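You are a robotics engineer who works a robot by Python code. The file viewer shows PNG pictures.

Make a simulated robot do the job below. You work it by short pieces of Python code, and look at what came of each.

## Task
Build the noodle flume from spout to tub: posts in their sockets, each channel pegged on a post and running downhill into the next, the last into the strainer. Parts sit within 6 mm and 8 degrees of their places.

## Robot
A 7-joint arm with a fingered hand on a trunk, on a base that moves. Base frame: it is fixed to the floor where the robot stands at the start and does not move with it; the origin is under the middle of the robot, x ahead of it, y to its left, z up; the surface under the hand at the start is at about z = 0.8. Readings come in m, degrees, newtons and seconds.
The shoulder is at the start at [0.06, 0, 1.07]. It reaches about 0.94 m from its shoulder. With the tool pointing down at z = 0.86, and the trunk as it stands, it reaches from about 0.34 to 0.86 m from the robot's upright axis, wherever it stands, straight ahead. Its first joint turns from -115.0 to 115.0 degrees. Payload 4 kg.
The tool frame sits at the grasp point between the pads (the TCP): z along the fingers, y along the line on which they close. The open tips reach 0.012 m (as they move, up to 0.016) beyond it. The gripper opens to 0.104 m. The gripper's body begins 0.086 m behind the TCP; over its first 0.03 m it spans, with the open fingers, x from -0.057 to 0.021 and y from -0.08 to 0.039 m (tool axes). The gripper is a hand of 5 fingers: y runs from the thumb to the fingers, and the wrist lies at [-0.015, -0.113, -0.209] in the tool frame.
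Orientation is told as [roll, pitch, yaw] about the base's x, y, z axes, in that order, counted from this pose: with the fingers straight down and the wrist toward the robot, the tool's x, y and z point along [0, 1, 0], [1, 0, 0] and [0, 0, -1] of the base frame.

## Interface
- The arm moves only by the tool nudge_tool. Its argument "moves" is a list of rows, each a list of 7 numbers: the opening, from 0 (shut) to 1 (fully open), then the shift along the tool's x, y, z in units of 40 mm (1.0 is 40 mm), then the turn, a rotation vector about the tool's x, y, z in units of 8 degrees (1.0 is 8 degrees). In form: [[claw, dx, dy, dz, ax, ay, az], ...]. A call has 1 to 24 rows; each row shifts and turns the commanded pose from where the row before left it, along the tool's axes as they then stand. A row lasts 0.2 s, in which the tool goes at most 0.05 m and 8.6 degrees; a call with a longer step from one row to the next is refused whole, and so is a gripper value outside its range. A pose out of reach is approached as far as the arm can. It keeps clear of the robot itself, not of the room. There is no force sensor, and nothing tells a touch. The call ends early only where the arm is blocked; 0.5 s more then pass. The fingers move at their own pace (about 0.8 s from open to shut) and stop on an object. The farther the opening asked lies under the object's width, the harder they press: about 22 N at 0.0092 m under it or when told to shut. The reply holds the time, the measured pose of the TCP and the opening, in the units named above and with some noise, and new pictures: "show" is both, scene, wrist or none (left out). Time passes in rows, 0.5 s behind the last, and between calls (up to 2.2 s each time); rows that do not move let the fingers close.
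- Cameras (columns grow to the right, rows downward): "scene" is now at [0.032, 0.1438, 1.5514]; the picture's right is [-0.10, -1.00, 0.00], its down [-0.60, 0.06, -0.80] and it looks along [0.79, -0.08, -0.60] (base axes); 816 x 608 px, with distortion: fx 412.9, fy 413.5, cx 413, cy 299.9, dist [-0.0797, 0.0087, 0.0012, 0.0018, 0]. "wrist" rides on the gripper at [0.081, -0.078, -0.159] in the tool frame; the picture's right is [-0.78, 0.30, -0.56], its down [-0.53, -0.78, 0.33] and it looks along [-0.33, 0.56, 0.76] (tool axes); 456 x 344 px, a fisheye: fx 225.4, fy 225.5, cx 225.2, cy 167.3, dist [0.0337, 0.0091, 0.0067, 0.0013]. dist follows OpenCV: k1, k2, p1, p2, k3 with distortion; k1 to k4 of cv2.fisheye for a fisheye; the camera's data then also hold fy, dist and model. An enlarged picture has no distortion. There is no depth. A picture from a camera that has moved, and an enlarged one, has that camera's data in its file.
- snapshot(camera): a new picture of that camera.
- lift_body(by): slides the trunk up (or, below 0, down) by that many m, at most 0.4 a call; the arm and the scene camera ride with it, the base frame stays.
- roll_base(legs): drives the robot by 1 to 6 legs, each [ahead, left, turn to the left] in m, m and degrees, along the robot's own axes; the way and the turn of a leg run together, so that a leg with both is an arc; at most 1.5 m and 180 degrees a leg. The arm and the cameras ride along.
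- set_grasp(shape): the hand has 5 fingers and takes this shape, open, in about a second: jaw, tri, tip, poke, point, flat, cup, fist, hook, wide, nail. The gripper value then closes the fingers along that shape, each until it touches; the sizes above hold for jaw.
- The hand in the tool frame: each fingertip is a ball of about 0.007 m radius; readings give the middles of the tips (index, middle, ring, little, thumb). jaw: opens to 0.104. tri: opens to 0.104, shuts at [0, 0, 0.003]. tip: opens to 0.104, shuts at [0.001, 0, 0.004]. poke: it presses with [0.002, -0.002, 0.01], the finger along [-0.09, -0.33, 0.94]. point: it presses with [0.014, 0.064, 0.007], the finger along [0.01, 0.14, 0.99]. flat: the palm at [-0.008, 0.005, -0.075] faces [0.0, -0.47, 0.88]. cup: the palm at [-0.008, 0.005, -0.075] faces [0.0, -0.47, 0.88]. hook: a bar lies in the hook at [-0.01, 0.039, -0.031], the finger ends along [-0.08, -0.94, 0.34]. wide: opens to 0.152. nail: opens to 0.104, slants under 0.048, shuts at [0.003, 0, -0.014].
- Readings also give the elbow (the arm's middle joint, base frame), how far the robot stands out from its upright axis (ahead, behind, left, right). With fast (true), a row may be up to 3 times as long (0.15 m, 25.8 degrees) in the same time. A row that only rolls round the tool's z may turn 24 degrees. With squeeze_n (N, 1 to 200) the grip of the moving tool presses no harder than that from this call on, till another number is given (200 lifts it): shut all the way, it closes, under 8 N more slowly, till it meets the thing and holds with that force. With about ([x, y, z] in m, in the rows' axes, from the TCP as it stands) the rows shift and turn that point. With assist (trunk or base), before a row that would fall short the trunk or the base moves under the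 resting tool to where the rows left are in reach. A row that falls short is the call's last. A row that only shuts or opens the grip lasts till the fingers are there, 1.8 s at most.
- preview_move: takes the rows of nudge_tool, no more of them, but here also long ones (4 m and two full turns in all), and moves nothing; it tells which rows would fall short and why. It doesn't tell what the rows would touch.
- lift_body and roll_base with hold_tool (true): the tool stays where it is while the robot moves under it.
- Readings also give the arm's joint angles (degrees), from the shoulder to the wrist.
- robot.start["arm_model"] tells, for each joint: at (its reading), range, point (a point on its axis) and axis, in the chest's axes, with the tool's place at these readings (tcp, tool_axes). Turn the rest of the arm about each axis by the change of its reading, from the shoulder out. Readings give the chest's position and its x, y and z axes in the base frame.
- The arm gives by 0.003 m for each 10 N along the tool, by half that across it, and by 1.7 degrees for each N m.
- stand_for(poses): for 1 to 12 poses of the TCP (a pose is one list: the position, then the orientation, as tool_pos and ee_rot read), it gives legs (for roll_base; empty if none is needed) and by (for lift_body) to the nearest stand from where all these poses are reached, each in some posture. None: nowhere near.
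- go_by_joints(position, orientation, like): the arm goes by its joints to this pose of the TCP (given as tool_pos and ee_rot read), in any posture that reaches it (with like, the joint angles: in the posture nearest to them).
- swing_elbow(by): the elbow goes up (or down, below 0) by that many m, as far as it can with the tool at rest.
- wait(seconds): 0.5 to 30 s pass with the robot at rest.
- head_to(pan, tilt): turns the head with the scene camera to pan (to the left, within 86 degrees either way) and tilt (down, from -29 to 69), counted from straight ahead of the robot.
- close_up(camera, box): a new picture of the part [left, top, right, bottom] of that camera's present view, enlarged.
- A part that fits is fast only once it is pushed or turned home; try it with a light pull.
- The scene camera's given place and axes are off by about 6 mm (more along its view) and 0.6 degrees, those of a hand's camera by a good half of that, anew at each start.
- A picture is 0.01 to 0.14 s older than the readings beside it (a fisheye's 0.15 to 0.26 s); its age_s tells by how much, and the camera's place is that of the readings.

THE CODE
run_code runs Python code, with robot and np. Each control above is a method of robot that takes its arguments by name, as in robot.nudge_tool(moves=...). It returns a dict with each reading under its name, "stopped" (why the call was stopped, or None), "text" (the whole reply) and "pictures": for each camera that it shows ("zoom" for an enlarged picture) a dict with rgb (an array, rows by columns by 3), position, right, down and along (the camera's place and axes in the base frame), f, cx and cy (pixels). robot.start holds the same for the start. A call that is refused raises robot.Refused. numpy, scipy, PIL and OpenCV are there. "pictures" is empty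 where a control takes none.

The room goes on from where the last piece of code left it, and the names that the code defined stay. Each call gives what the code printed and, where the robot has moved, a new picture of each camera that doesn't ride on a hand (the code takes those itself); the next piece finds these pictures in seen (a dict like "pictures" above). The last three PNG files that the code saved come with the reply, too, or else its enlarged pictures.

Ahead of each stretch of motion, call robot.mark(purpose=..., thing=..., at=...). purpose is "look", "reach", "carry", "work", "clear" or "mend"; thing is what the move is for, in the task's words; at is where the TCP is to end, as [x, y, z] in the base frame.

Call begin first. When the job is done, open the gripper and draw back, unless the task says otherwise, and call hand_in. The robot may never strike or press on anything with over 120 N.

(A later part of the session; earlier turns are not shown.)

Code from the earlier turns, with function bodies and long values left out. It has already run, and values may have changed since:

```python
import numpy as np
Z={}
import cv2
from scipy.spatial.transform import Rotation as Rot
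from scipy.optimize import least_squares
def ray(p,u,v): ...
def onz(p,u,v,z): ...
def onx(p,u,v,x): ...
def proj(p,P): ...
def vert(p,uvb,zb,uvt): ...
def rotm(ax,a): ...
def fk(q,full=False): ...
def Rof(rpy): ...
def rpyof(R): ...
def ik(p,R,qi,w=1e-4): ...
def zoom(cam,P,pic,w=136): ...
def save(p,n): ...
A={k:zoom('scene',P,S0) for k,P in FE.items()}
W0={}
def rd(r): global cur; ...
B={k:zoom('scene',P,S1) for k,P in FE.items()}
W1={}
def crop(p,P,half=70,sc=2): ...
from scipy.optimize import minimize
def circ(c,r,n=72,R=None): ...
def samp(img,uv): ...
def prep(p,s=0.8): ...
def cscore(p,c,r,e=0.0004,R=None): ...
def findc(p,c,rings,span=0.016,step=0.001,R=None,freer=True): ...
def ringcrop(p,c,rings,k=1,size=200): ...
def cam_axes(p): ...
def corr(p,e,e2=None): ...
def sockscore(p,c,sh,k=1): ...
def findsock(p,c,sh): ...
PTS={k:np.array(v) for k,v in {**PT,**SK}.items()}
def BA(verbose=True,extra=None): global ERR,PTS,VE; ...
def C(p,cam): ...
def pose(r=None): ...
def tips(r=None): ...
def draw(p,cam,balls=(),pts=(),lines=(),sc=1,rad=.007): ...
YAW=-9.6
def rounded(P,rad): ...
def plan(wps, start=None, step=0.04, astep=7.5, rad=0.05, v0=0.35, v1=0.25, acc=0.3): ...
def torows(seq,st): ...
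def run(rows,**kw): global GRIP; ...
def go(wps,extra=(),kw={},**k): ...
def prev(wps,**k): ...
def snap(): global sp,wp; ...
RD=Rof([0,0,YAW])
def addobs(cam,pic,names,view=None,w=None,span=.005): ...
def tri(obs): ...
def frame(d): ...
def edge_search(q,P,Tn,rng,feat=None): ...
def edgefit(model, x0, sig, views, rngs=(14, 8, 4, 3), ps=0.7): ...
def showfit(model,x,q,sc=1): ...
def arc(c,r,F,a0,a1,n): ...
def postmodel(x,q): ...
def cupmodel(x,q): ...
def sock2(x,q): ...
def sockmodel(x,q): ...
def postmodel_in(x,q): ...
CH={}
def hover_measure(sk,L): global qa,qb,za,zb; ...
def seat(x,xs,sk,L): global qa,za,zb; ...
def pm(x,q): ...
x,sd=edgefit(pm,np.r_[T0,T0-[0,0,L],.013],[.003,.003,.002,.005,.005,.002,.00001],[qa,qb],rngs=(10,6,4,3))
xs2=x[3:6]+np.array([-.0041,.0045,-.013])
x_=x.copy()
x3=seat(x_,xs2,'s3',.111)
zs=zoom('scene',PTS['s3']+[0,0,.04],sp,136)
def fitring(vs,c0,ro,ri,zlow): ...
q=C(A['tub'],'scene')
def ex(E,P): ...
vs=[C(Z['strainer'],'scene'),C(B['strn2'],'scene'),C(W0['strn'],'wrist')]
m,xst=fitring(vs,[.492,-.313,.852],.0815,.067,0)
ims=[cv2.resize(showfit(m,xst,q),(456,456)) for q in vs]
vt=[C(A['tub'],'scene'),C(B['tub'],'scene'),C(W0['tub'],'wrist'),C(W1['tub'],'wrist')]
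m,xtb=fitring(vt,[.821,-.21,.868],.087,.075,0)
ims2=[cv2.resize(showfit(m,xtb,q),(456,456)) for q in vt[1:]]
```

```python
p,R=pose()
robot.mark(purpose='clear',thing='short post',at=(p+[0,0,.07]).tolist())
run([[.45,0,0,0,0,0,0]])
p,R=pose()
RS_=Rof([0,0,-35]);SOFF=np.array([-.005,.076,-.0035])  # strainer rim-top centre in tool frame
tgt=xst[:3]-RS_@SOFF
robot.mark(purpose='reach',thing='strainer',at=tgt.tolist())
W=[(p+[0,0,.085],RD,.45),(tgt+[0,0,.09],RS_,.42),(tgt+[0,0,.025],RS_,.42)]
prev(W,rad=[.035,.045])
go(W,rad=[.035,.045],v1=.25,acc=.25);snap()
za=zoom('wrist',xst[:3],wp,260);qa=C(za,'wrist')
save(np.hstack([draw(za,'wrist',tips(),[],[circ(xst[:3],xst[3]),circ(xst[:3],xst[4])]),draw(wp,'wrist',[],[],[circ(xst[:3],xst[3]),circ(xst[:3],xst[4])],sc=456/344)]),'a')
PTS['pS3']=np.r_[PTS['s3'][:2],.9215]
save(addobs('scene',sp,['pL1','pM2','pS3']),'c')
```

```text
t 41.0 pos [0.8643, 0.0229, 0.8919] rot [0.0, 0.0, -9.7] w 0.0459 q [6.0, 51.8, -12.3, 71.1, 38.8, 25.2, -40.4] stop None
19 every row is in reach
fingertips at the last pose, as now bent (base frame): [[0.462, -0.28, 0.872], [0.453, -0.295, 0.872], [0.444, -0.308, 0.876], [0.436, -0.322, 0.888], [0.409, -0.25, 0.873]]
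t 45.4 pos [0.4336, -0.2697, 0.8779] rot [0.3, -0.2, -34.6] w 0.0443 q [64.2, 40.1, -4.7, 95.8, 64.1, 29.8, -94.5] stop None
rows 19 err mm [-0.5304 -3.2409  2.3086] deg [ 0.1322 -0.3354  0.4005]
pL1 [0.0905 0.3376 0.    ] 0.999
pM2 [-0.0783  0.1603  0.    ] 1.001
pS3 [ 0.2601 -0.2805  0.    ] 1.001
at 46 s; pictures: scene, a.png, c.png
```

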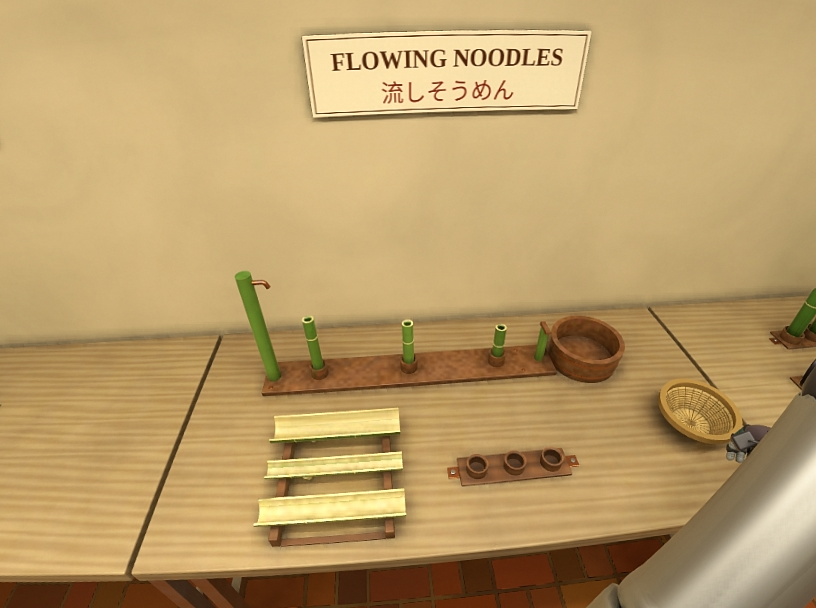

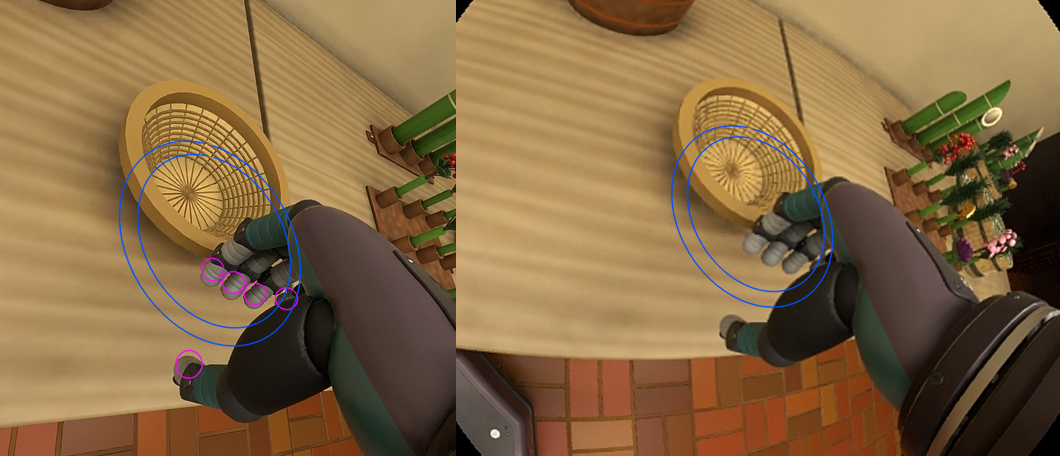

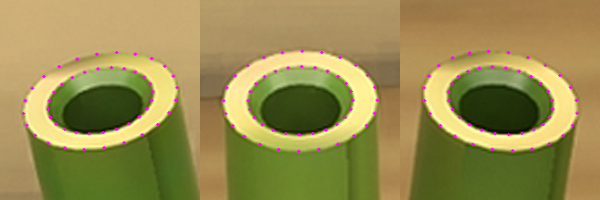

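```python
snap()
c0=onz(C(sp,'scene'),700,409,.854);print(c0)
zs=zoom('scene',c0,sp,136);za=zoom('wrist',c0,wp,140);qa=C(za,'wrist');qs=C(zs,'scene')
def ringm(x,q):
    c=x[:3];F=np.eye(3)
    return [(*arc(c,.0818,F,0,6.2,70),None),(*arc(c,.0698,F,0,6.2,70),None)]
c1,_=findc(qs,c0,[(.0818,0),(.0698,0)],span=.02,step=.002,freer=False)
xs1,sd=edgefit(ringm,c1,[.01,.01,.0001],[qs]);xs2,sd=edgefit(ringm,c1,[.01,.01,.003],[qa]);xs3,sd=edgefit(ringm,c1,[.01,.01,.01],[qs,qa])
print(xs1,xs2,xs3,'moved',xs3-xst[:3])
save(np.hstack([showfit(ringm,xs3,qa),cv2.resize(showfit(ringm,xs3,qs),(614,456))]),'a')
```

```text
[ 0.5719 -0.3279  0.854 ]
inliers 0.91 n 141
inliers 0.4 n 85
inliers 0.68 n 218
[ 0.5756 -0.3322  0.854 ] [ 0.5821 -0.3367  0.8438] [ 0.5757 -0.3324  0.8538] moved [ 0.0821 -0.0182 -0.0003]
at 46 s; pictures: a.png
```

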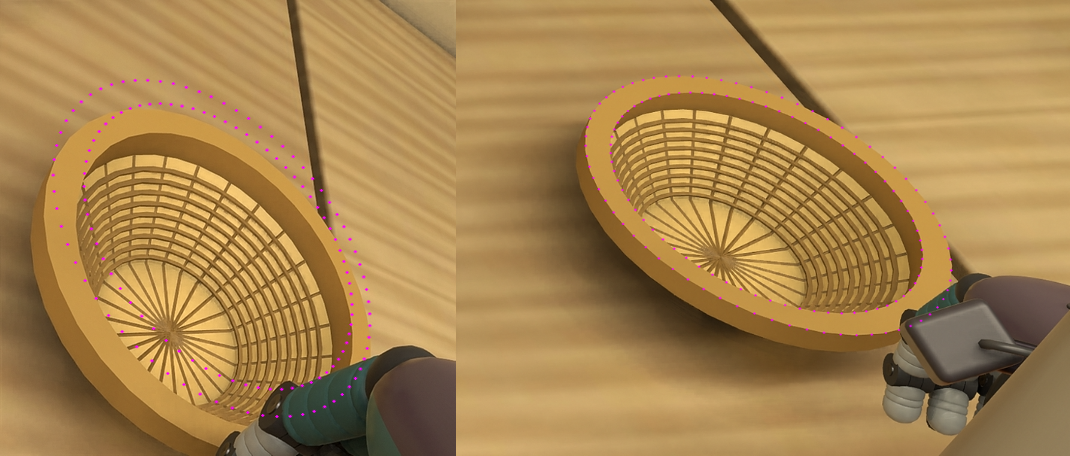

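```python
print(sp['age_s'],wp['age_s'])
def strn_measure():
    global qa,qs
    snap()
    im=sp['rgb'].astype(float)
    zs=zoom('scene',xs3,sp,170);za=zoom('wrist',xs3,wp,150);qa=C(za,'wrist');qs=C(zs,'scene')
    c1,_=findc(qs,np.r_[xs3[:2],.854],[(.0818,0),(.0698,0)],span=.05,step=.002,freer=False)
    c2,_=findc(qa,np.r_[xs3[:2],.854],[(.0818,0),(.0698,0)],span=.05,step=.002,freer=False)
    a,sd=edgefit(ringm,c1,[.01,.01,.0001],[qs]);b,sd=edgefit(ringm,c2,[.01,.01,.0001],[qa]);print('scene',a,'wrist',b,sp['age_s'],wp['age_s'])
    save(np.hstack([showfit(ringm,b,qa),cv2.resize(showfit(ringm,a,qs),(614,456))]),'a');return a,b
a,b=strn_measure()
rd(robot.wait(seconds=1.0))
a,b=strn_measure()
```

```text
0.082 0.236
inliers 0.9 n 142
inliers 0.89 n 133
scene [ 0.5756 -0.3321  0.854 ] wrist [ 0.5586 -0.3271  0.853 ] 0.082 0.236
t 46.5 pos [0.4329, -0.27, 0.878] rot [0.3, -0.2, -34.6] w 0.0443 q [64.2, 40.2, -4.6, 95.8, 64.2, 29.8, -94.6] stop None
inliers 0.96 n 143
inliers 0.89 n 143
scene [ 0.5848 -0.3341  0.854 ] wrist [ 0.5881 -0.3338  0.8536] 0.079 0.233
at 47 s; pictures: scene, a.png
```

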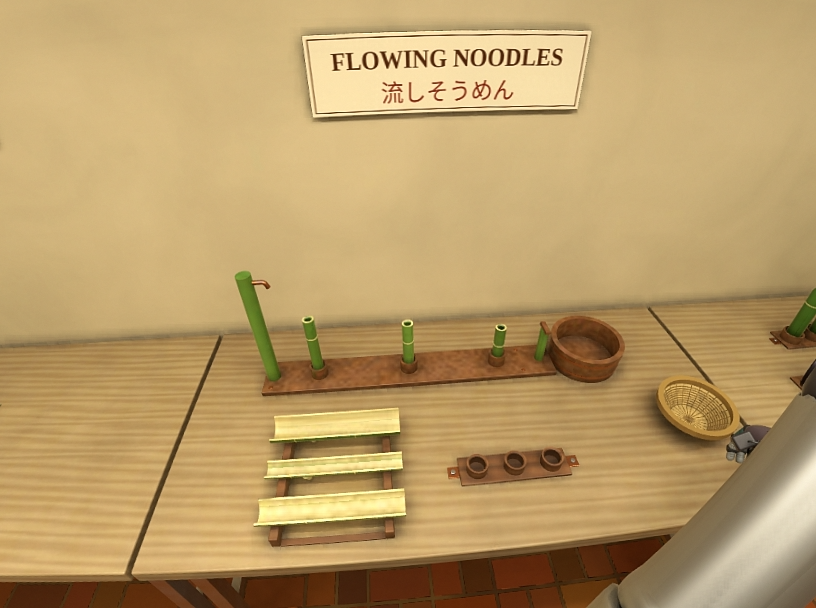

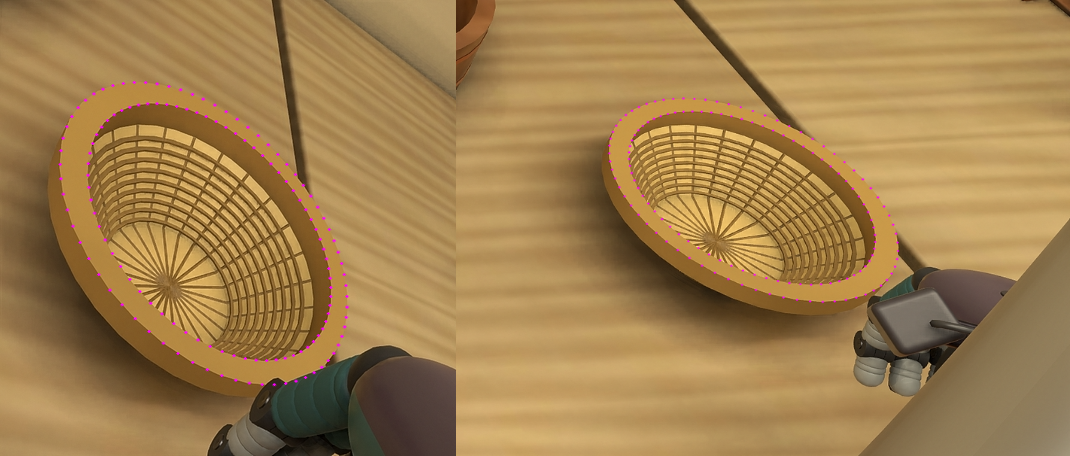

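```python
cst=np.array([.5868,-.334,.854]);xs3=cst
tgt=cst-RS_@SOFF
p,R=pose()
robot.mark(purpose='reach',thing='strainer',at=tgt.tolist())
go([((p+tgt)/2*[1,1,0]+[0,0,.888],RS_,.42),(tgt+[0,0,.025],RS_,.42)],step=.035)
snap()
za=zoom('wrist',cst,wp,200);qa=C(za,'wrist');zs=zoom('scene',cst,sp,150);qs=C(zs,'scene')
b,sd=edgefit(ringm,cst,[.01,.01,.002],[qa]);a,sd=edgefit(ringm,cst,[.01,.01,.0001],[qs]);print(a,b)
save(np.hstack([showfit(ringm,b,qa),draw(za,'wrist',tips())]),'a')
```

```text
t 48.9 pos [0.5301, -0.2867, 0.8755] rot [-0.4, 0.2, -35.1] w 0.0443 q [50.7, 45.8, -9.6, 85.4, 59.4, 27.6, -78.1] stop None
rows 6 err mm [ 2.6877 -0.3876 -0.    ] deg [-0.2126  0.3934 -0.0993]
inliers 0.8 n 122
inliers 0.83 n 80
[ 0.5847 -0.334   0.854 ] [ 0.5885 -0.3304  0.8534]
at 49 s; pictures: scene, a.png
```

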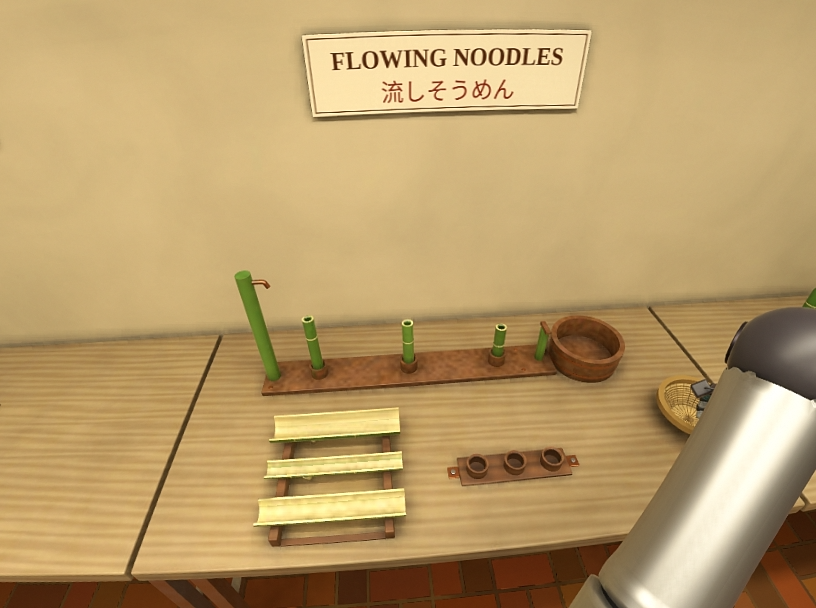

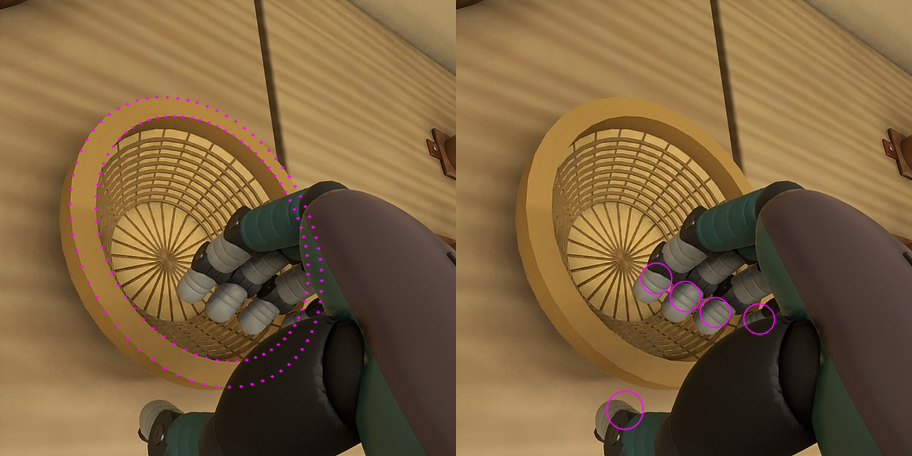

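```python
p,R=pose()
SOFF=np.array([-.006,.0735,-.0035])
tgt=b-R@SOFF;print(tgt-p)
robot.mark(purpose='reach',thing='strainer',at=tgt.tolist())
go([(tgt,RS_,.35)],step=.015,v0=.6,v1=.4,extra=[[0,0,0,0,0,0,0]]);snap();print(cur['fingertips'])
za=zoom('wrist',cst,wp,200);qa=C(za,'wrist')
def ringm2(x,q):
    F=Rot.from_rotvec([x[3],x[4],0]).as_matrix();a0=np.radians(-35-50);a1=np.radians(-35+185)
    return [(*arc(x[:3],.0818,F,a0,a1,70),None),(*arc(x[:3],.0698,F,a0,a1,70),None)]
b2,sd=edgefit(ringm2,np.r_[b,0,0],[.01,.01,.005,.1,.1],[qa]);print(b2,sd*1e3)
save(np.hstack([showfit(ringm2,b2,qa),draw(za,'wrist',tips())]),'a')
```

```text
[ 0.0017  0.0035 -0.0254]
t 51.7 pos [0.5324, -0.2818, 0.8503] rot [0.3, -0.3, -35.1] w 0.0101 q [53.3, 48.2, -5.7, 86.1, 62.6, 24.7, -83.0] stop None
rows 5 err mm [0.6388 1.4017 0.1878] deg [ 0.0733 -0.4179 -0.0992]
[[0.0048, 0.0136, 0.003], [-0.0103, 0.0112, 0.0028], [-0.0283, 0.011, 0.0001], [-0.0421, 0.0103, -0.0115], [0.0015, -0.0093, 0.0016]]
inliers 0.44 n 83
[ 0.5737 -0.313   0.877   0.0571  0.1516] [0.9413 0.8394 1.41   5.5128 6.9503]
at 52 s; pictures: scene, a.png
```

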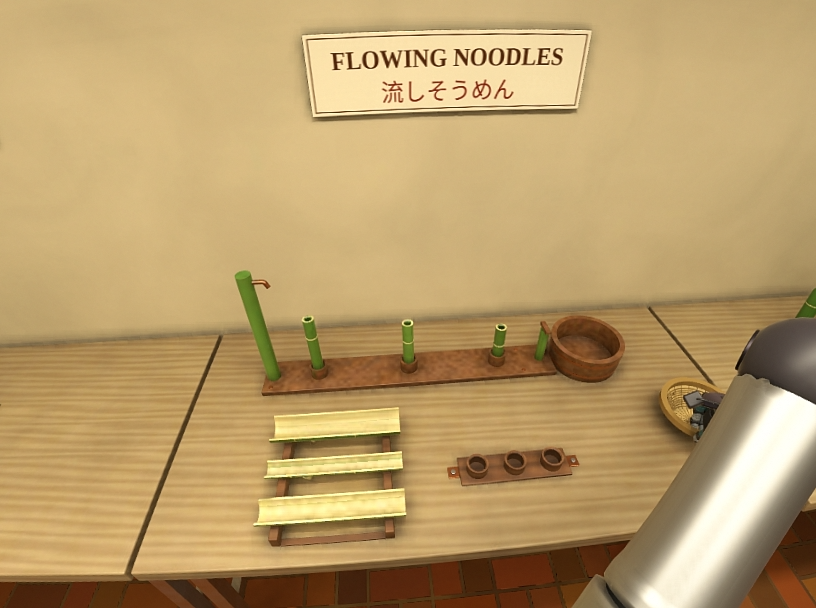

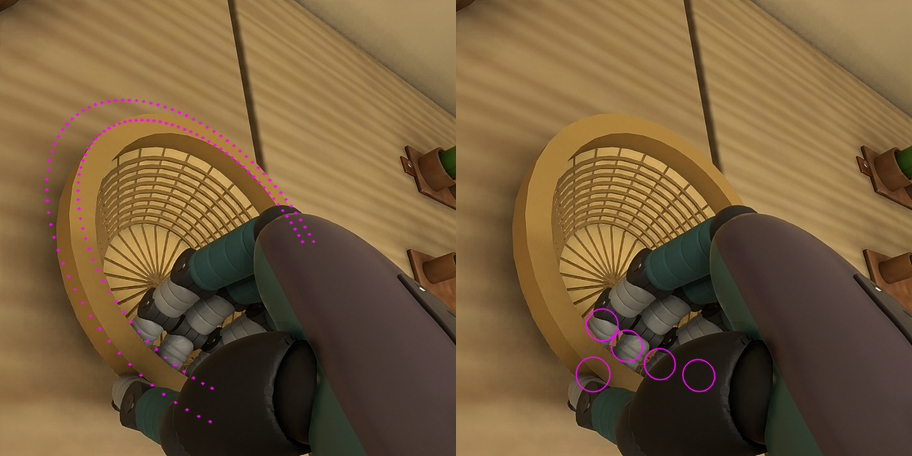

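```python
def ring_global(q,c,a0,a1,span=.012,tilt=.25):
    im=prep(q,1.0);best=[]
    rng=np.random.default_rng(1)
    def sc(x,e=.0008):
        F=Rot.from_rotvec([x[3],x[4],0]).as_matrix();t=0
        for r in(.0818,.0698):
            a=samp(im,proj(q,arc(x[:3],r+e,F,a0,a1,50)[0]));b=samp(im,proj(q,arc(x[:3],r-e,F,a0,a1,50)[0]));t+=np.sqrt(np.linalg.norm(a-b,axis=1)+1).mean()
        return -t
    X=[np.r_[c+rng.uniform(-span,span,3),rng.uniform(-tilt,tilt,2)] for i in range(2500)];S=[sc(x,.0015) for x in X]
    out=[]
    for i in np.argsort(S)[:15]:
        s=minimize(sc,X[i],method='Nelder-Mead',options=dict(initial_simplex=X[i]+np.vstack([np.zeros(5),np.diag([.002]*3+[.03]*2)]),xatol=1e-4,fatol=1e-3));out.append((s.fun,s.x))
    out.sort(key=lambda t:t[0]);return out[0][1]
b2=ring_global(qa,b+[0,0,-.004],np.radians(-60),np.radians(140))
b2,sd=edgefit(ringm2,b2,[.003,.003,.003,.05,.05],[qa],rngs=(4,3));print(b2,np.degrees(b2[3:]))
zc=zoom('wrist',pose()[0],wp,76)
save(np.hstack([showfit(ringm2,b2,qa),draw(zc,'wrist',tips())]),'a')
zs=zoom('scene',cst,sp,136);save(showfit(ringm2,b2,C(zs,'scene')),'b')
```

```text
inliers 0.9 n 130
[ 0.5797 -0.3344  0.8537 -0.0005  0.0025] [-0.0267  0.1415]
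at 52 s; pictures: a.png, b.png
```

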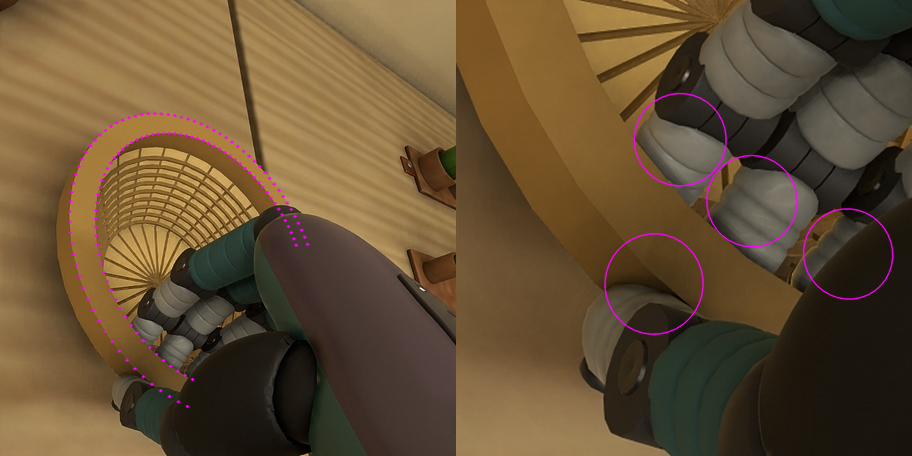

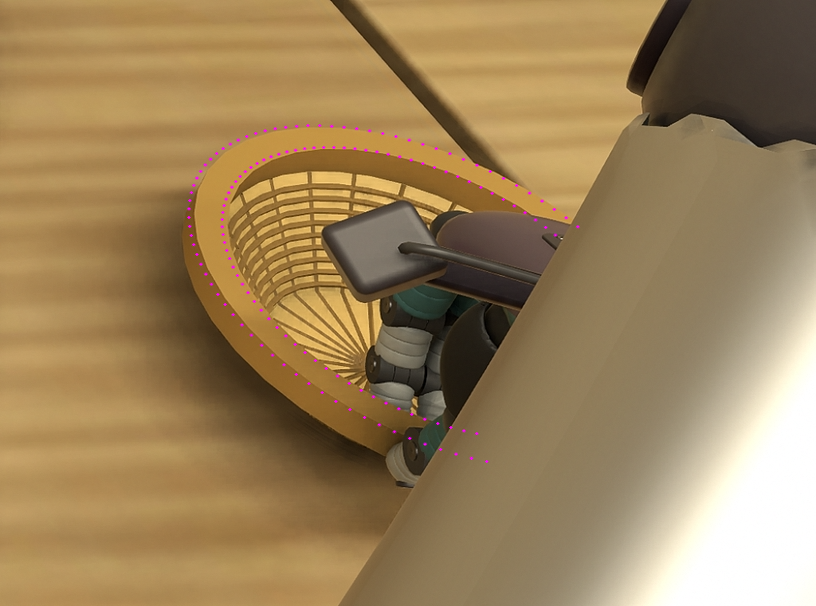

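```python
pg,Rg=pose();inh=Rg.T@(b2[:3]-pg);print(inh)
tub=xtb[:3].copy()
fin=tub+[0,0,.012]-RS_@inh
robot.mark(purpose='carry',thing='strainer',at=fin.tolist())
mid=pg+(fin-pg)*[.2,.2,0]+[0,0,.11]
go([(pg+[0,0,.07],RS_,0),(mid,RS_,0)],step=.03,rad=.04,v1=.5);snap()
p,R=pose();c=p+R@inh
za=zoom('wrist',c,wp,200);qa=C(za,'wrist')
b3=ring_global(qa,c+[0,0,-.004],np.radians(-60),np.radians(140))
b3,sd=edgefit(ringm2,b3,[.003,.003,.003,.05,.05],[qa],rngs=(4,3));print(b3,np.degrees(b3[3:]),R.T@(b3[:3]-p))
save(showfit(ringm2,b3,qa),'a');print(cur['fingertips'])
```

```text
[-0.0158  0.0689 -0.0031]
t 53.8 pos [0.5789, -0.2555, 0.9604] rot [-0.3, 0.4, -35.2] w 0.0086 q [38.8, 37.8, -17.6, 84.0, 48.2, 33.1, -58.5] stop None
rows 7 err mm [-2.2817  0.9781  0.1   ] deg [-0.0154  0.4998 -0.199 ]
inliers 0.84 n 127
[ 0.625  -0.3144  0.9506  0.1196  0.1597] [6.8503 9.1523] [-0.0215  0.0716  0.0094]
[[0.0063, 0.0138, 0.0048], [-0.0104, 0.0089, 0.0032], [-0.0272, 0.0115, 0.0005], [-0.0418, 0.0092, -0.0121], [0.0022, -0.0079, 0.0023]]
at 54 s; pictures: scene, a.png
```

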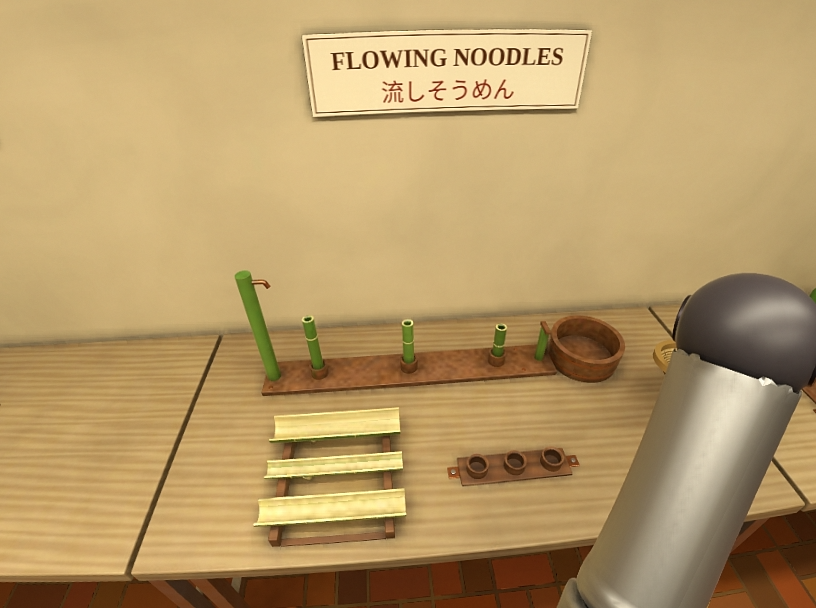

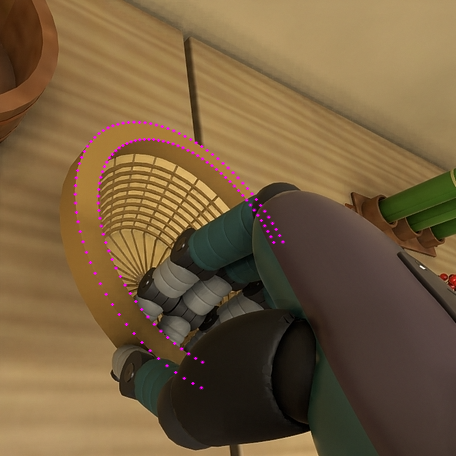

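```python
def relevel(b,p,R,ctarget):
    Ft=Rot.from_rotvec([b[3],b[4],0]).as_matrix();Rn=Ft.T@R;return ctarget-Rn@(R.T@(b[:3]-p)),Rn
pn,Rn=relevel(b3,p,R,np.r_[tub[:2],.905]);inh=R.T@(b3[:3]-p);print(pn,rpyof(Rn))
W=[(pn+[0,0,.06],Rn,0),(pn,Rn,0)]
prev(W,step=.032,rad=.035)
go(W,step=.032,rad=.035);snap()
p,R=pose();c=p+R@inh
za=zoom('wrist',c,wp,210);qa=C(za,'wrist')
b4=ring_global(qa,c+[0,0,-.002],np.radians(-60),np.radians(140),span=.008,tilt=.15)
b4,sd=edgefit(ringm2,b4,[.003,.003,.003,.05,.05],[qa],rngs=(4,3));print(b4,np.degrees(b4[3:]),R.T@(b4[:3]-p))
save(np.hstack([showfit(ringm2,b4,qa),draw(za,'wrist',[],[],[circ(tub,xtb[3]),circ(tub,xtb[4])])]),'a');print(cur['fingertips'])
```

```text
[ 0.7772 -0.1485  0.9003] [ -0.6259 -11.0274 -35.1697]
11 every row is in reach
fingertips at the last pose, as now bent (base frame): [[0.793, -0.154, 0.898], [0.779, -0.164, 0.898], [0.771, -0.178, 0.901], [0.759, -0.188, 0.913], [0.774, -0.144, 0.896]]
t 57.0 pos [0.7779, -0.15, 0.8981] rot [-0.4, -11.2, -35.2] w 0.0082 q [24.8, 47.3, -4.1, 82.6, 53.5, 3.2, -52.2] stop None
rows 11 err mm [ 0.6815 -1.4785 -2.1849] deg [ 0.0817 -0.2688  0.0132]
inliers 0.92 n 136
[ 0.8263 -0.205   0.9003  0.0064 -0.0066] [ 0.3641 -0.3786] [-0.017   0.0703  0.0118]
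[[0.0071, 0.0131, 0.0039], [-0.0112, 0.0101, 0.0028], [-0.0273, 0.0115, -0.0002], [-0.0418, 0.0092, -0.0121], [-0.0002, -0.0086, 0.0024]]
at 57 s; pictures: scene, a.png
```

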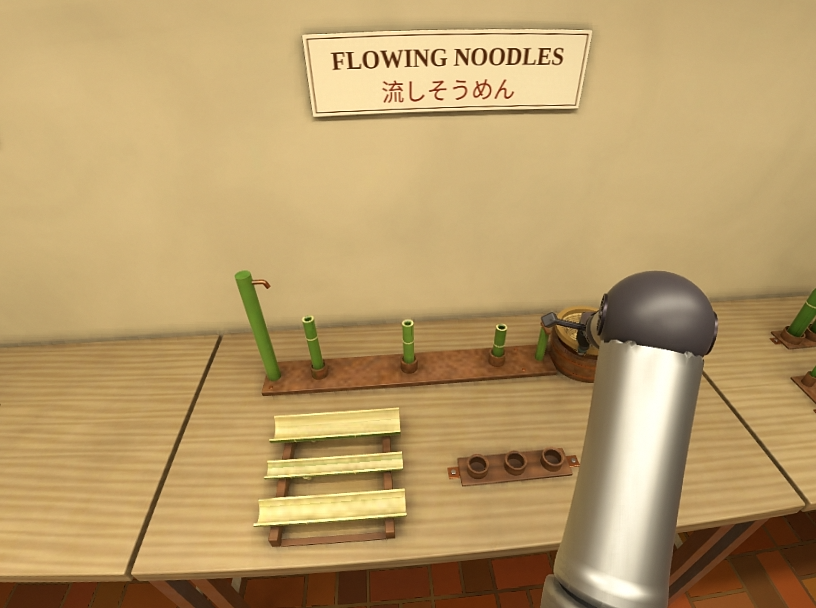

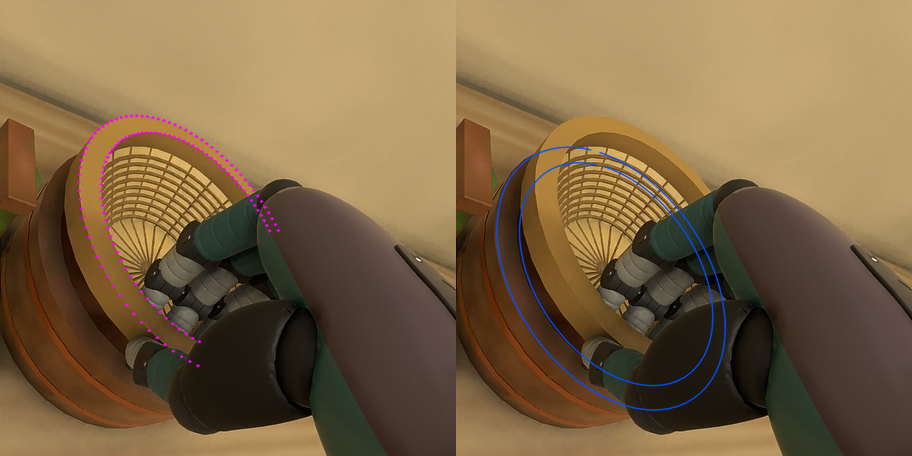

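```python
def tubarc(x,q):
    return [(*arc(x[:3],.0877,np.eye(3),np.radians(45),np.radians(135),50),None),(*arc(x[:3],.0752,np.eye(3),np.radians(65),np.radians(130),40),None)]
tb,sd=edgefit(tubarc,tub,[.003,.003,.0005],[qa],rngs=(6,4,3));print(tb,sd*1e3,tub)
save(showfit(tubarc,tb,qa),'a')
```

```text
inliers 0.92 n 93
[ 0.8241 -0.2064  0.8662] [0.2895 0.2881 0.4942] [ 0.8237 -0.2077  0.8664]
at 57 s; pictures: a.png
```

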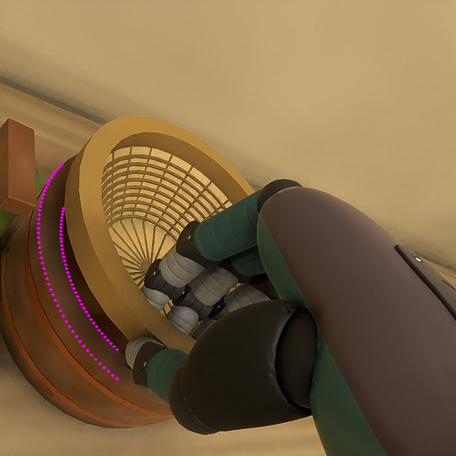

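```python
p,R=pose();d=tb-b4[:3]
go([(p+[d[0],d[1],-.0205],R,0)],step=.009,v0=.7,v1=.5)
robot.mark(purpose='clear',thing='strainer',at=(p+[0,0,.06]).tolist())
run([[.35,0,0,0,0,0,0]]);snap()
za=zoom('wrist',tub+[0,0,.012],wp,210);qa=C(za,'wrist')
b5=ring_global(qa,tub+[0,0,.012],np.radians(-60),np.radians(140),span=.008,tilt=.1)
b5,sd=edgefit(ringm2,b5,[.003,.003,.003,.05,.05],[qa],rngs=(4,3));tb,sd=edgefit(tubarc,tub,[.003,.003,.0005],[qa],rngs=(4,3));print(b5,np.degrees(b5[3:]),tb)
save(np.hstack([showfit(ringm2,b5,qa),showfit(tubarc,tb,qa)]),'a')
save(np.vstack([np.hstack([CH['wA']['rgb'],CH['wB']['rgb'],CH['wC']['rgb']]),np.hstack([CH['wD']['rgb'],W1['chR']['rgb'],W0['chR']['rgb']])]),'b')
```

```text
t 58.1 pos [0.776, -0.151, 0.8819] rot [-0.4, -11.3, -35.3] w 0.0085 q [28.6, 49.0, 1.2, 82.7, 52.2, 0.1, -53.9] stop None
rows 4 err mm [0.2091 0.4227 4.3   ] deg [-0.0577 -0.0817 -0.1   ]
t 59.4 pos [0.7755, -0.1516, 0.8783] rot [-0.4, -11.3, -35.2] w 0.0383 q [29.2, 49.5, 2.1, 82.6, 51.9, -0.5, -54.2] stop None
inliers 0.89 n 136
inliers 0.7 n 89
[ 0.8252 -0.2071  0.8807  0.0012  0.0045] [0.0681 0.2588] [ 0.8255 -0.2054  0.8663]
at 59 s; pictures: scene, a.png, b.png
```

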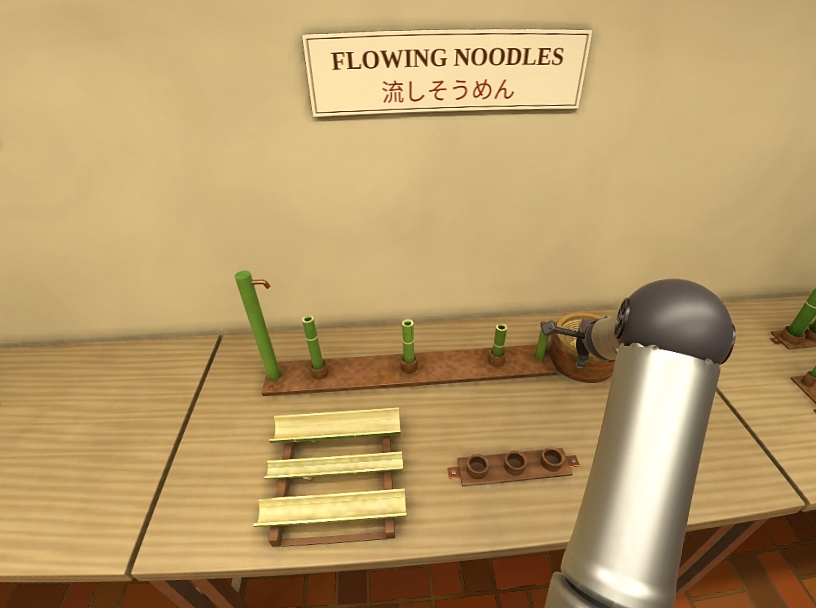

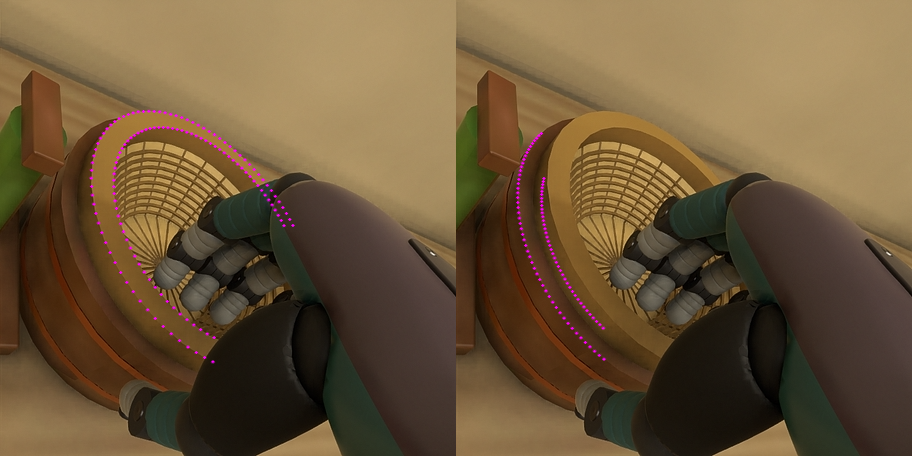

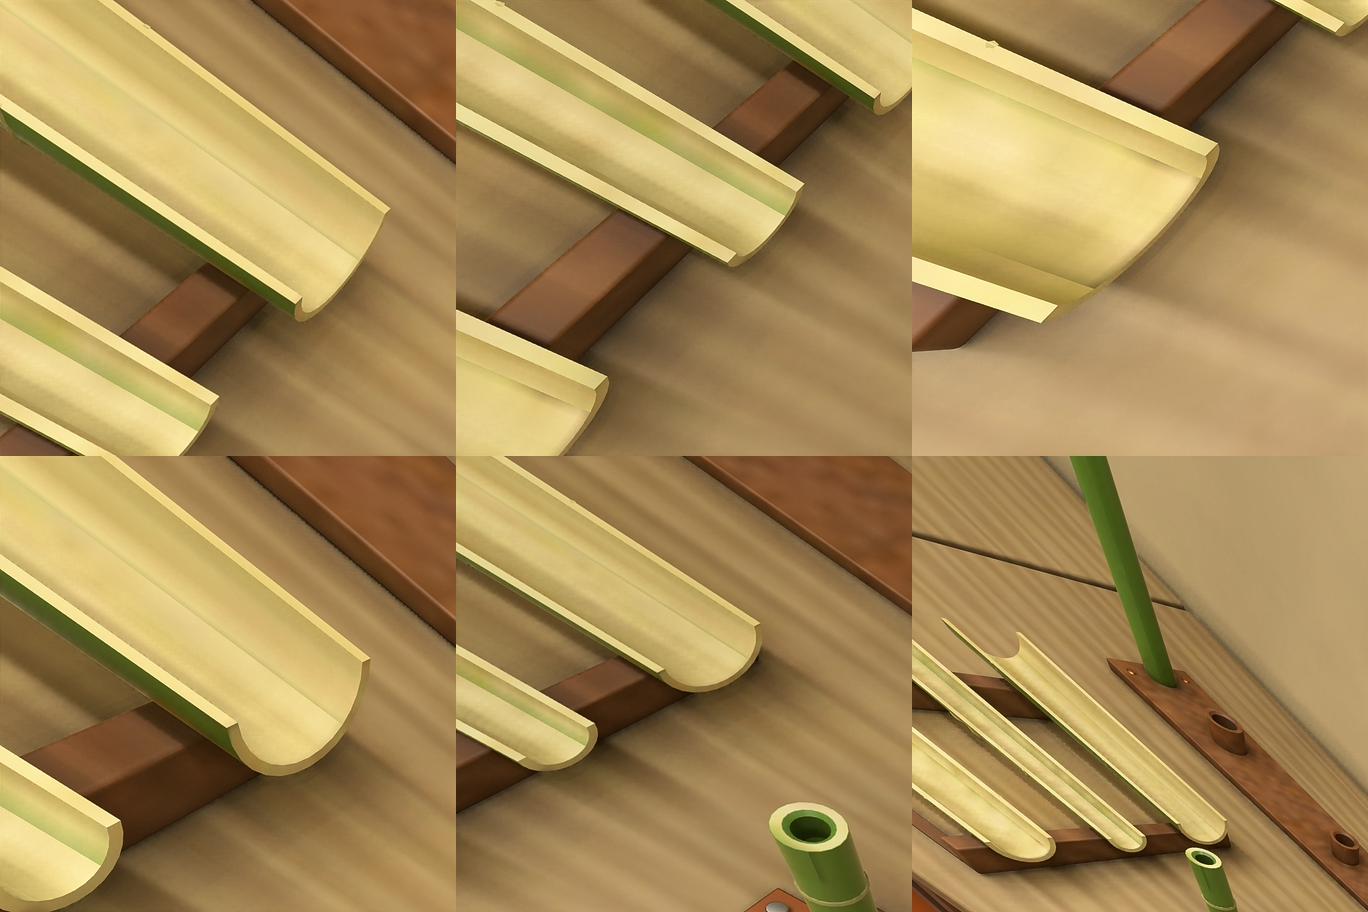

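```python
B['ch2']=zoom('scene',[.63,.42,.85],sp,200)
cl=dict(W=([(274,91),(723,109),(698,187),(229,168)],[(173,58),(653,21),(659,114),(152,155)]),
 N=([(202,235),(683,257),(665,310),(170,288)],[(142,233),(665,191),(668,257),(127,301)]),
 M=([(122,350),(639,375),(612,461),(73,432)],[(103,386),(675,336),(681,441),(79,494)]))
# channel frame: X along the channel to the robot's right, Y away from the robot, Z up (rim plane); x=[centre, rotvec(3) in that frame, L, R, t]
EU=np.array([np.sin(np.radians(YAW)),-np.cos(np.radians(YAW)),0]);EV=np.array([np.cos(np.radians(YAW)),np.sin(np.radians(YAW)),0]);FT=np.array([EU,EV,[0,0,1]]).T
def chF(x): return FT@Rot.from_rotvec(x[3:6]).as_matrix()
def chmodel(x,q,rng=(-.48,.48),ends=True,inner=True):
    F=chF(x);c=x[:3];L,Rr,t=x[6:9];out=[];s=np.linspace(*rng,30)[:,None]*L;v=F.T@(q['position']-c);Tn=np.tile(F[:,0],(30,1))
    for y in ((Rr,-Rr,Rr-t,-Rr+t) if inner else (Rr,-Rr)): out.append((c+s*F[:,0]+y*F[:,1],Tn,None))
    if ends:
        for e in(1,-1):
            Fe=np.array([F[:,1],-F[:,2],F[:,0]]).T
            facing=(v[0]*e>L/2)
            P,T_=arc(c+e*L/2*F[:,0],Rr if facing else Rr-t,Fe,.05,np.pi-.05,24)
            if not facing:
                m=slice(0,14) if v[1]<0 else slice(10,24);P,T_=P[m],T_[m]
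            out.append((P,T_,None))
            for y in(Rr-t/2,-Rr+t/2): out.append((c+e*L/2*F[:,0]+np.outer(y+np.array([-.3,0,.3])*t,F[:,1]),np.tile(F[:,1],(3,1)),None))
    return out
CX={};ims=[]
for k,(a,b) in cl.items():
    P=np.array([tri([(Z['ch'],'scene',u),(B['ch'],'scene',v)])[0] for u,v in zip(a,b)]);print(k,P,np.linalg.norm(P-np.roll(P,-1,0),axis=1))
    x0=np.r_[P.mean(0),0,0,0,.253,np.linalg.norm(P[1]-P[2]+P[0]-P[3])/4,.003]
    vs=[C(Z['ch'],'scene'),C(B['ch'],'scene'),C(W1['chR'],'wrist'),C(CH[dict(W='wA',N='wB',M='wC')[k]],'wrist')]
    x1,sd=edgefit(chmodel,x0,[.005]*3+[.05]*3+[.005,.002,.0005],vs[:2],rngs=(6,4,3))
    x1,sd=edgefit(chmodel,x1,[.005]*3+[.05]*3+[.005,.002,.0005],vs,rngs=(8,5,3,3));print(x1,np.degrees(x1[3:6]),sd*1e3);CX[k]=x1
    ims.append(showfit(chmodel,x1,vs[3]))
allm=lambda y,q:sum([chmodel(CX[k],q) for k in CX],[])
save(showfit(allm,None,C(Z['ch'],'scene')),'a');save(np.hstack(ims),'b')
```

```text
W [[0.7968 0.5451 0.8501]
 [0.7526 0.2866 0.851 ]
 [0.6942 0.2964 0.8506]
 [0.7392 0.5549 0.8481]] [0.2622 0.0592 0.2624 0.0585]
Traceback (most recent call last):
  File "code42", line 27, in <module>
    x1,sd=edgefit(chmodel,x0,[.005]*3+[.05]*3+[.005,.002,.0005],vs[:2],rngs=(6,4,3))
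          ~~~~~~~^^^^^^^^^^^^^^^^^^^^^^^^^^^^^^^^^^^^^^^^^^^^^^^^^^^^^^^^^^^^^^^^^^^
  File "code19", line 32, in edgefit
    s=least_squares(res,x,x_scale=np.minimum(sig,1),loss='cauchy',f_scale=max(1,rng/4));x=s.x
  File "code19", line 30, in res
    for (P,Tn,f),(e,n,ok) in zip(model(y,q),Eq): r.append((((proj(q,P)-e)*n).sum(1))[ok]/ps)
                                                             ~~~~~~~~~^~
ValueError: operands could not be broadcast together with shapes (14,2) (24,2)
at 59 s; pictures: 196_zoom.png
```

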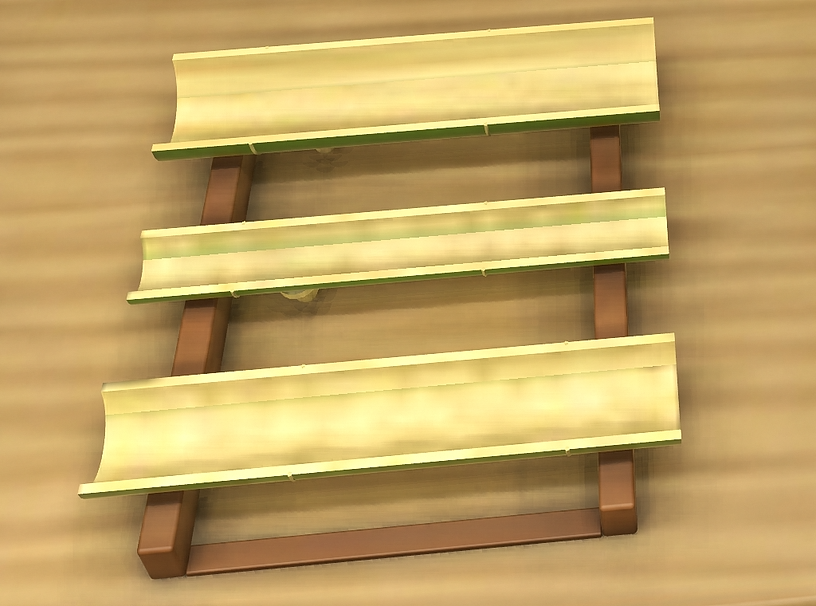

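```python
_vis={}
def edgefit(model,x0,sig,views,rngs=(14,8,4,3),ps=.7):
    global XREF
    x=np.array(x0,float);x0=x.copy();sig=np.array(sig,float)
    for rng in rngs:
        XREF=x.copy()
        E=[[edge_search(q,P,Tn,rng,f) for P,Tn,f in model(x,q)] for q in views]
        def res(y):
            r=[(y-x0)/sig]
            for q,Eq in zip(views,E):
                for (P,Tn,f),(e,n,ok) in zip(model(y,q),Eq): r.append((((proj(q,P)-e)*n).sum(1))[ok]/ps)
            return np.concatenate(r)
        s=least_squares(res,x,x_scale=np.minimum(sig,1),loss='cauchy',f_scale=max(1,rng/4));x=s.x
    XREF=None
    sd=np.sqrt(np.abs(np.diag(np.linalg.pinv(s.jac.T@s.jac))));print('inliers',np.mean(abs(s.fun[len(x):])<1.5).round(2),'n',len(s.fun))
    return x,sd
XREF=None
def chmodel(x,q,rng=(-.48,.48),ends=(1,-1),inner=True):
    xr=x if XREF is None else XREF
    F=chF(x);c=x[:3];L,Rr,t=x[6:9];out=[];s=np.linspace(*rng,30)[:,None]*L;v=chF(xr).T@(q['position']-xr[:3]);Tn=np.tile(F[:,0],(30,1))
    for y in ((Rr,-Rr,Rr-t,-Rr+t) if inner else (Rr,-Rr)): out.append((c+s*F[:,0]+y*F[:,1],Tn,None))
    for e in ends:
        Fe=np.array([F[:,1],-F[:,2],F[:,0]]).T
        facing=(v[0]*e>xr[6]/2)
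        P,T_=arc(c+e*L/2*F[:,0],Rr if facing else Rr-t,Fe,.05,np.pi-.05,24)
        if not facing:
            m=slice(0,14) if v[1]<0 else slice(10,24);P,T_=P[m],T_[m]
        out.append((P,T_,None))
        for y in(Rr-t/2,-Rr+t/2): out.append((c+e*L/2*F[:,0]+np.outer(y+np.array([-.3,0,.3])*t,F[:,1]),np.tile(F[:,1],(3,1)),None))
    return out
CX={};ims=[]
for k,(a,b) in cl.items():
    P=np.array([tri([(Z['ch'],'scene',u),(B['ch'],'scene',v)])[0] for u,v in zip(a,b)]);print(k,P.mean(0),np.linalg.norm(P-np.roll(P,-1,0),axis=1))
    x0=np.r_[P.mean(0),0,0,0,.262,np.linalg.norm(P[1]-P[2]+P[0]-P[3])/4,.003]
    vs=[C(Z['ch'],'scene'),C(B['ch'],'scene'),C(W1['chR'],'wrist'),C(CH[dict(W='wA',N='wB',M='wC')[k]],'wrist')]
    x1,sd=edgefit(chmodel,x0,[.005]*3+[.05]*3+[.005,.002,.0005],vs[:2],rngs=(4,3));print(x1,np.degrees(x1[3:6]))
    x1,sd=edgefit(chmodel,x1,[.005]*3+[.05]*3+[.005,.002,.0005],vs,rngs=(8,5,3,3));print(x1,np.degrees(x1[3:6]),sd*1e3);CX[k]=x1
    ims.append(showfit(chmodel,x1,vs[3]))
allm=lambda y,q:sum([chmodel(CX[k],q) for k in CX],[])
save(showfit(allm,None,C(Z['ch'],'scene')),'a');save(np.hstack(ims),'b')
```

```text
W [0.7457 0.4207 0.8499] [0.2622 0.0592 0.2624 0.0585]
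inliers 0.96 n 349
[ 0.7449  0.4207  0.8515  0.0024 -0.0047 -0.0033  0.2616  0.03    0.004 ] [ 0.1385 -0.2715 -0.1871]
inliers 0.9 n 495
[ 0.7431  0.4215  0.8538  0.0114 -0.0075 -0.0057  0.2621  0.0297 -0.    ] [ 0.6558 -0.4285 -0.325 ] [0.1712 0.1151 0.1957 4.3291 1.6004 1.2936 0.242  0.0931 0.0538]
N [0.6613 0.435  0.8387] [0.2629 0.0356 0.2624 0.0357]
inliers 0.95 n 339
[ 0.6603  0.4348  0.8401  0.005  -0.004  -0.0024  0.2611  0.018   0.004 ] [ 0.2887 -0.2276 -0.1385]
inliers 0.87 n 463
[ 0.6593  0.4357  0.8418  0.0158 -0.012  -0.0078  0.2622  0.0179 -0.    ] [ 0.9079 -0.6886 -0.4469] [0.152  0.1205 0.2015 5.3662 1.6956 1.1647 0.2759 0.055  0.0471]
M [0.5766 0.4492 0.8452] [0.2625 0.0465 0.2624 0.0465]
inliers 0.95 n 339
[ 0.5759  0.449   0.8468 -0.0099 -0.0025 -0.0011  0.261   0.0242  0.0041] [-0.5666 -0.1419 -0.0623]
inliers 0.86 n 398
[ 0.5752  0.4492  0.848   0.0009 -0.0103 -0.0059  0.2608  0.024   0.004 ] [ 0.0533 -0.5888 -0.3387] [0.1097 0.1083 0.1635 3.6867 1.4738 0.8112 0.2242 0.0464 0.0432]
at 59 s; pictures: a.png, b.png
```

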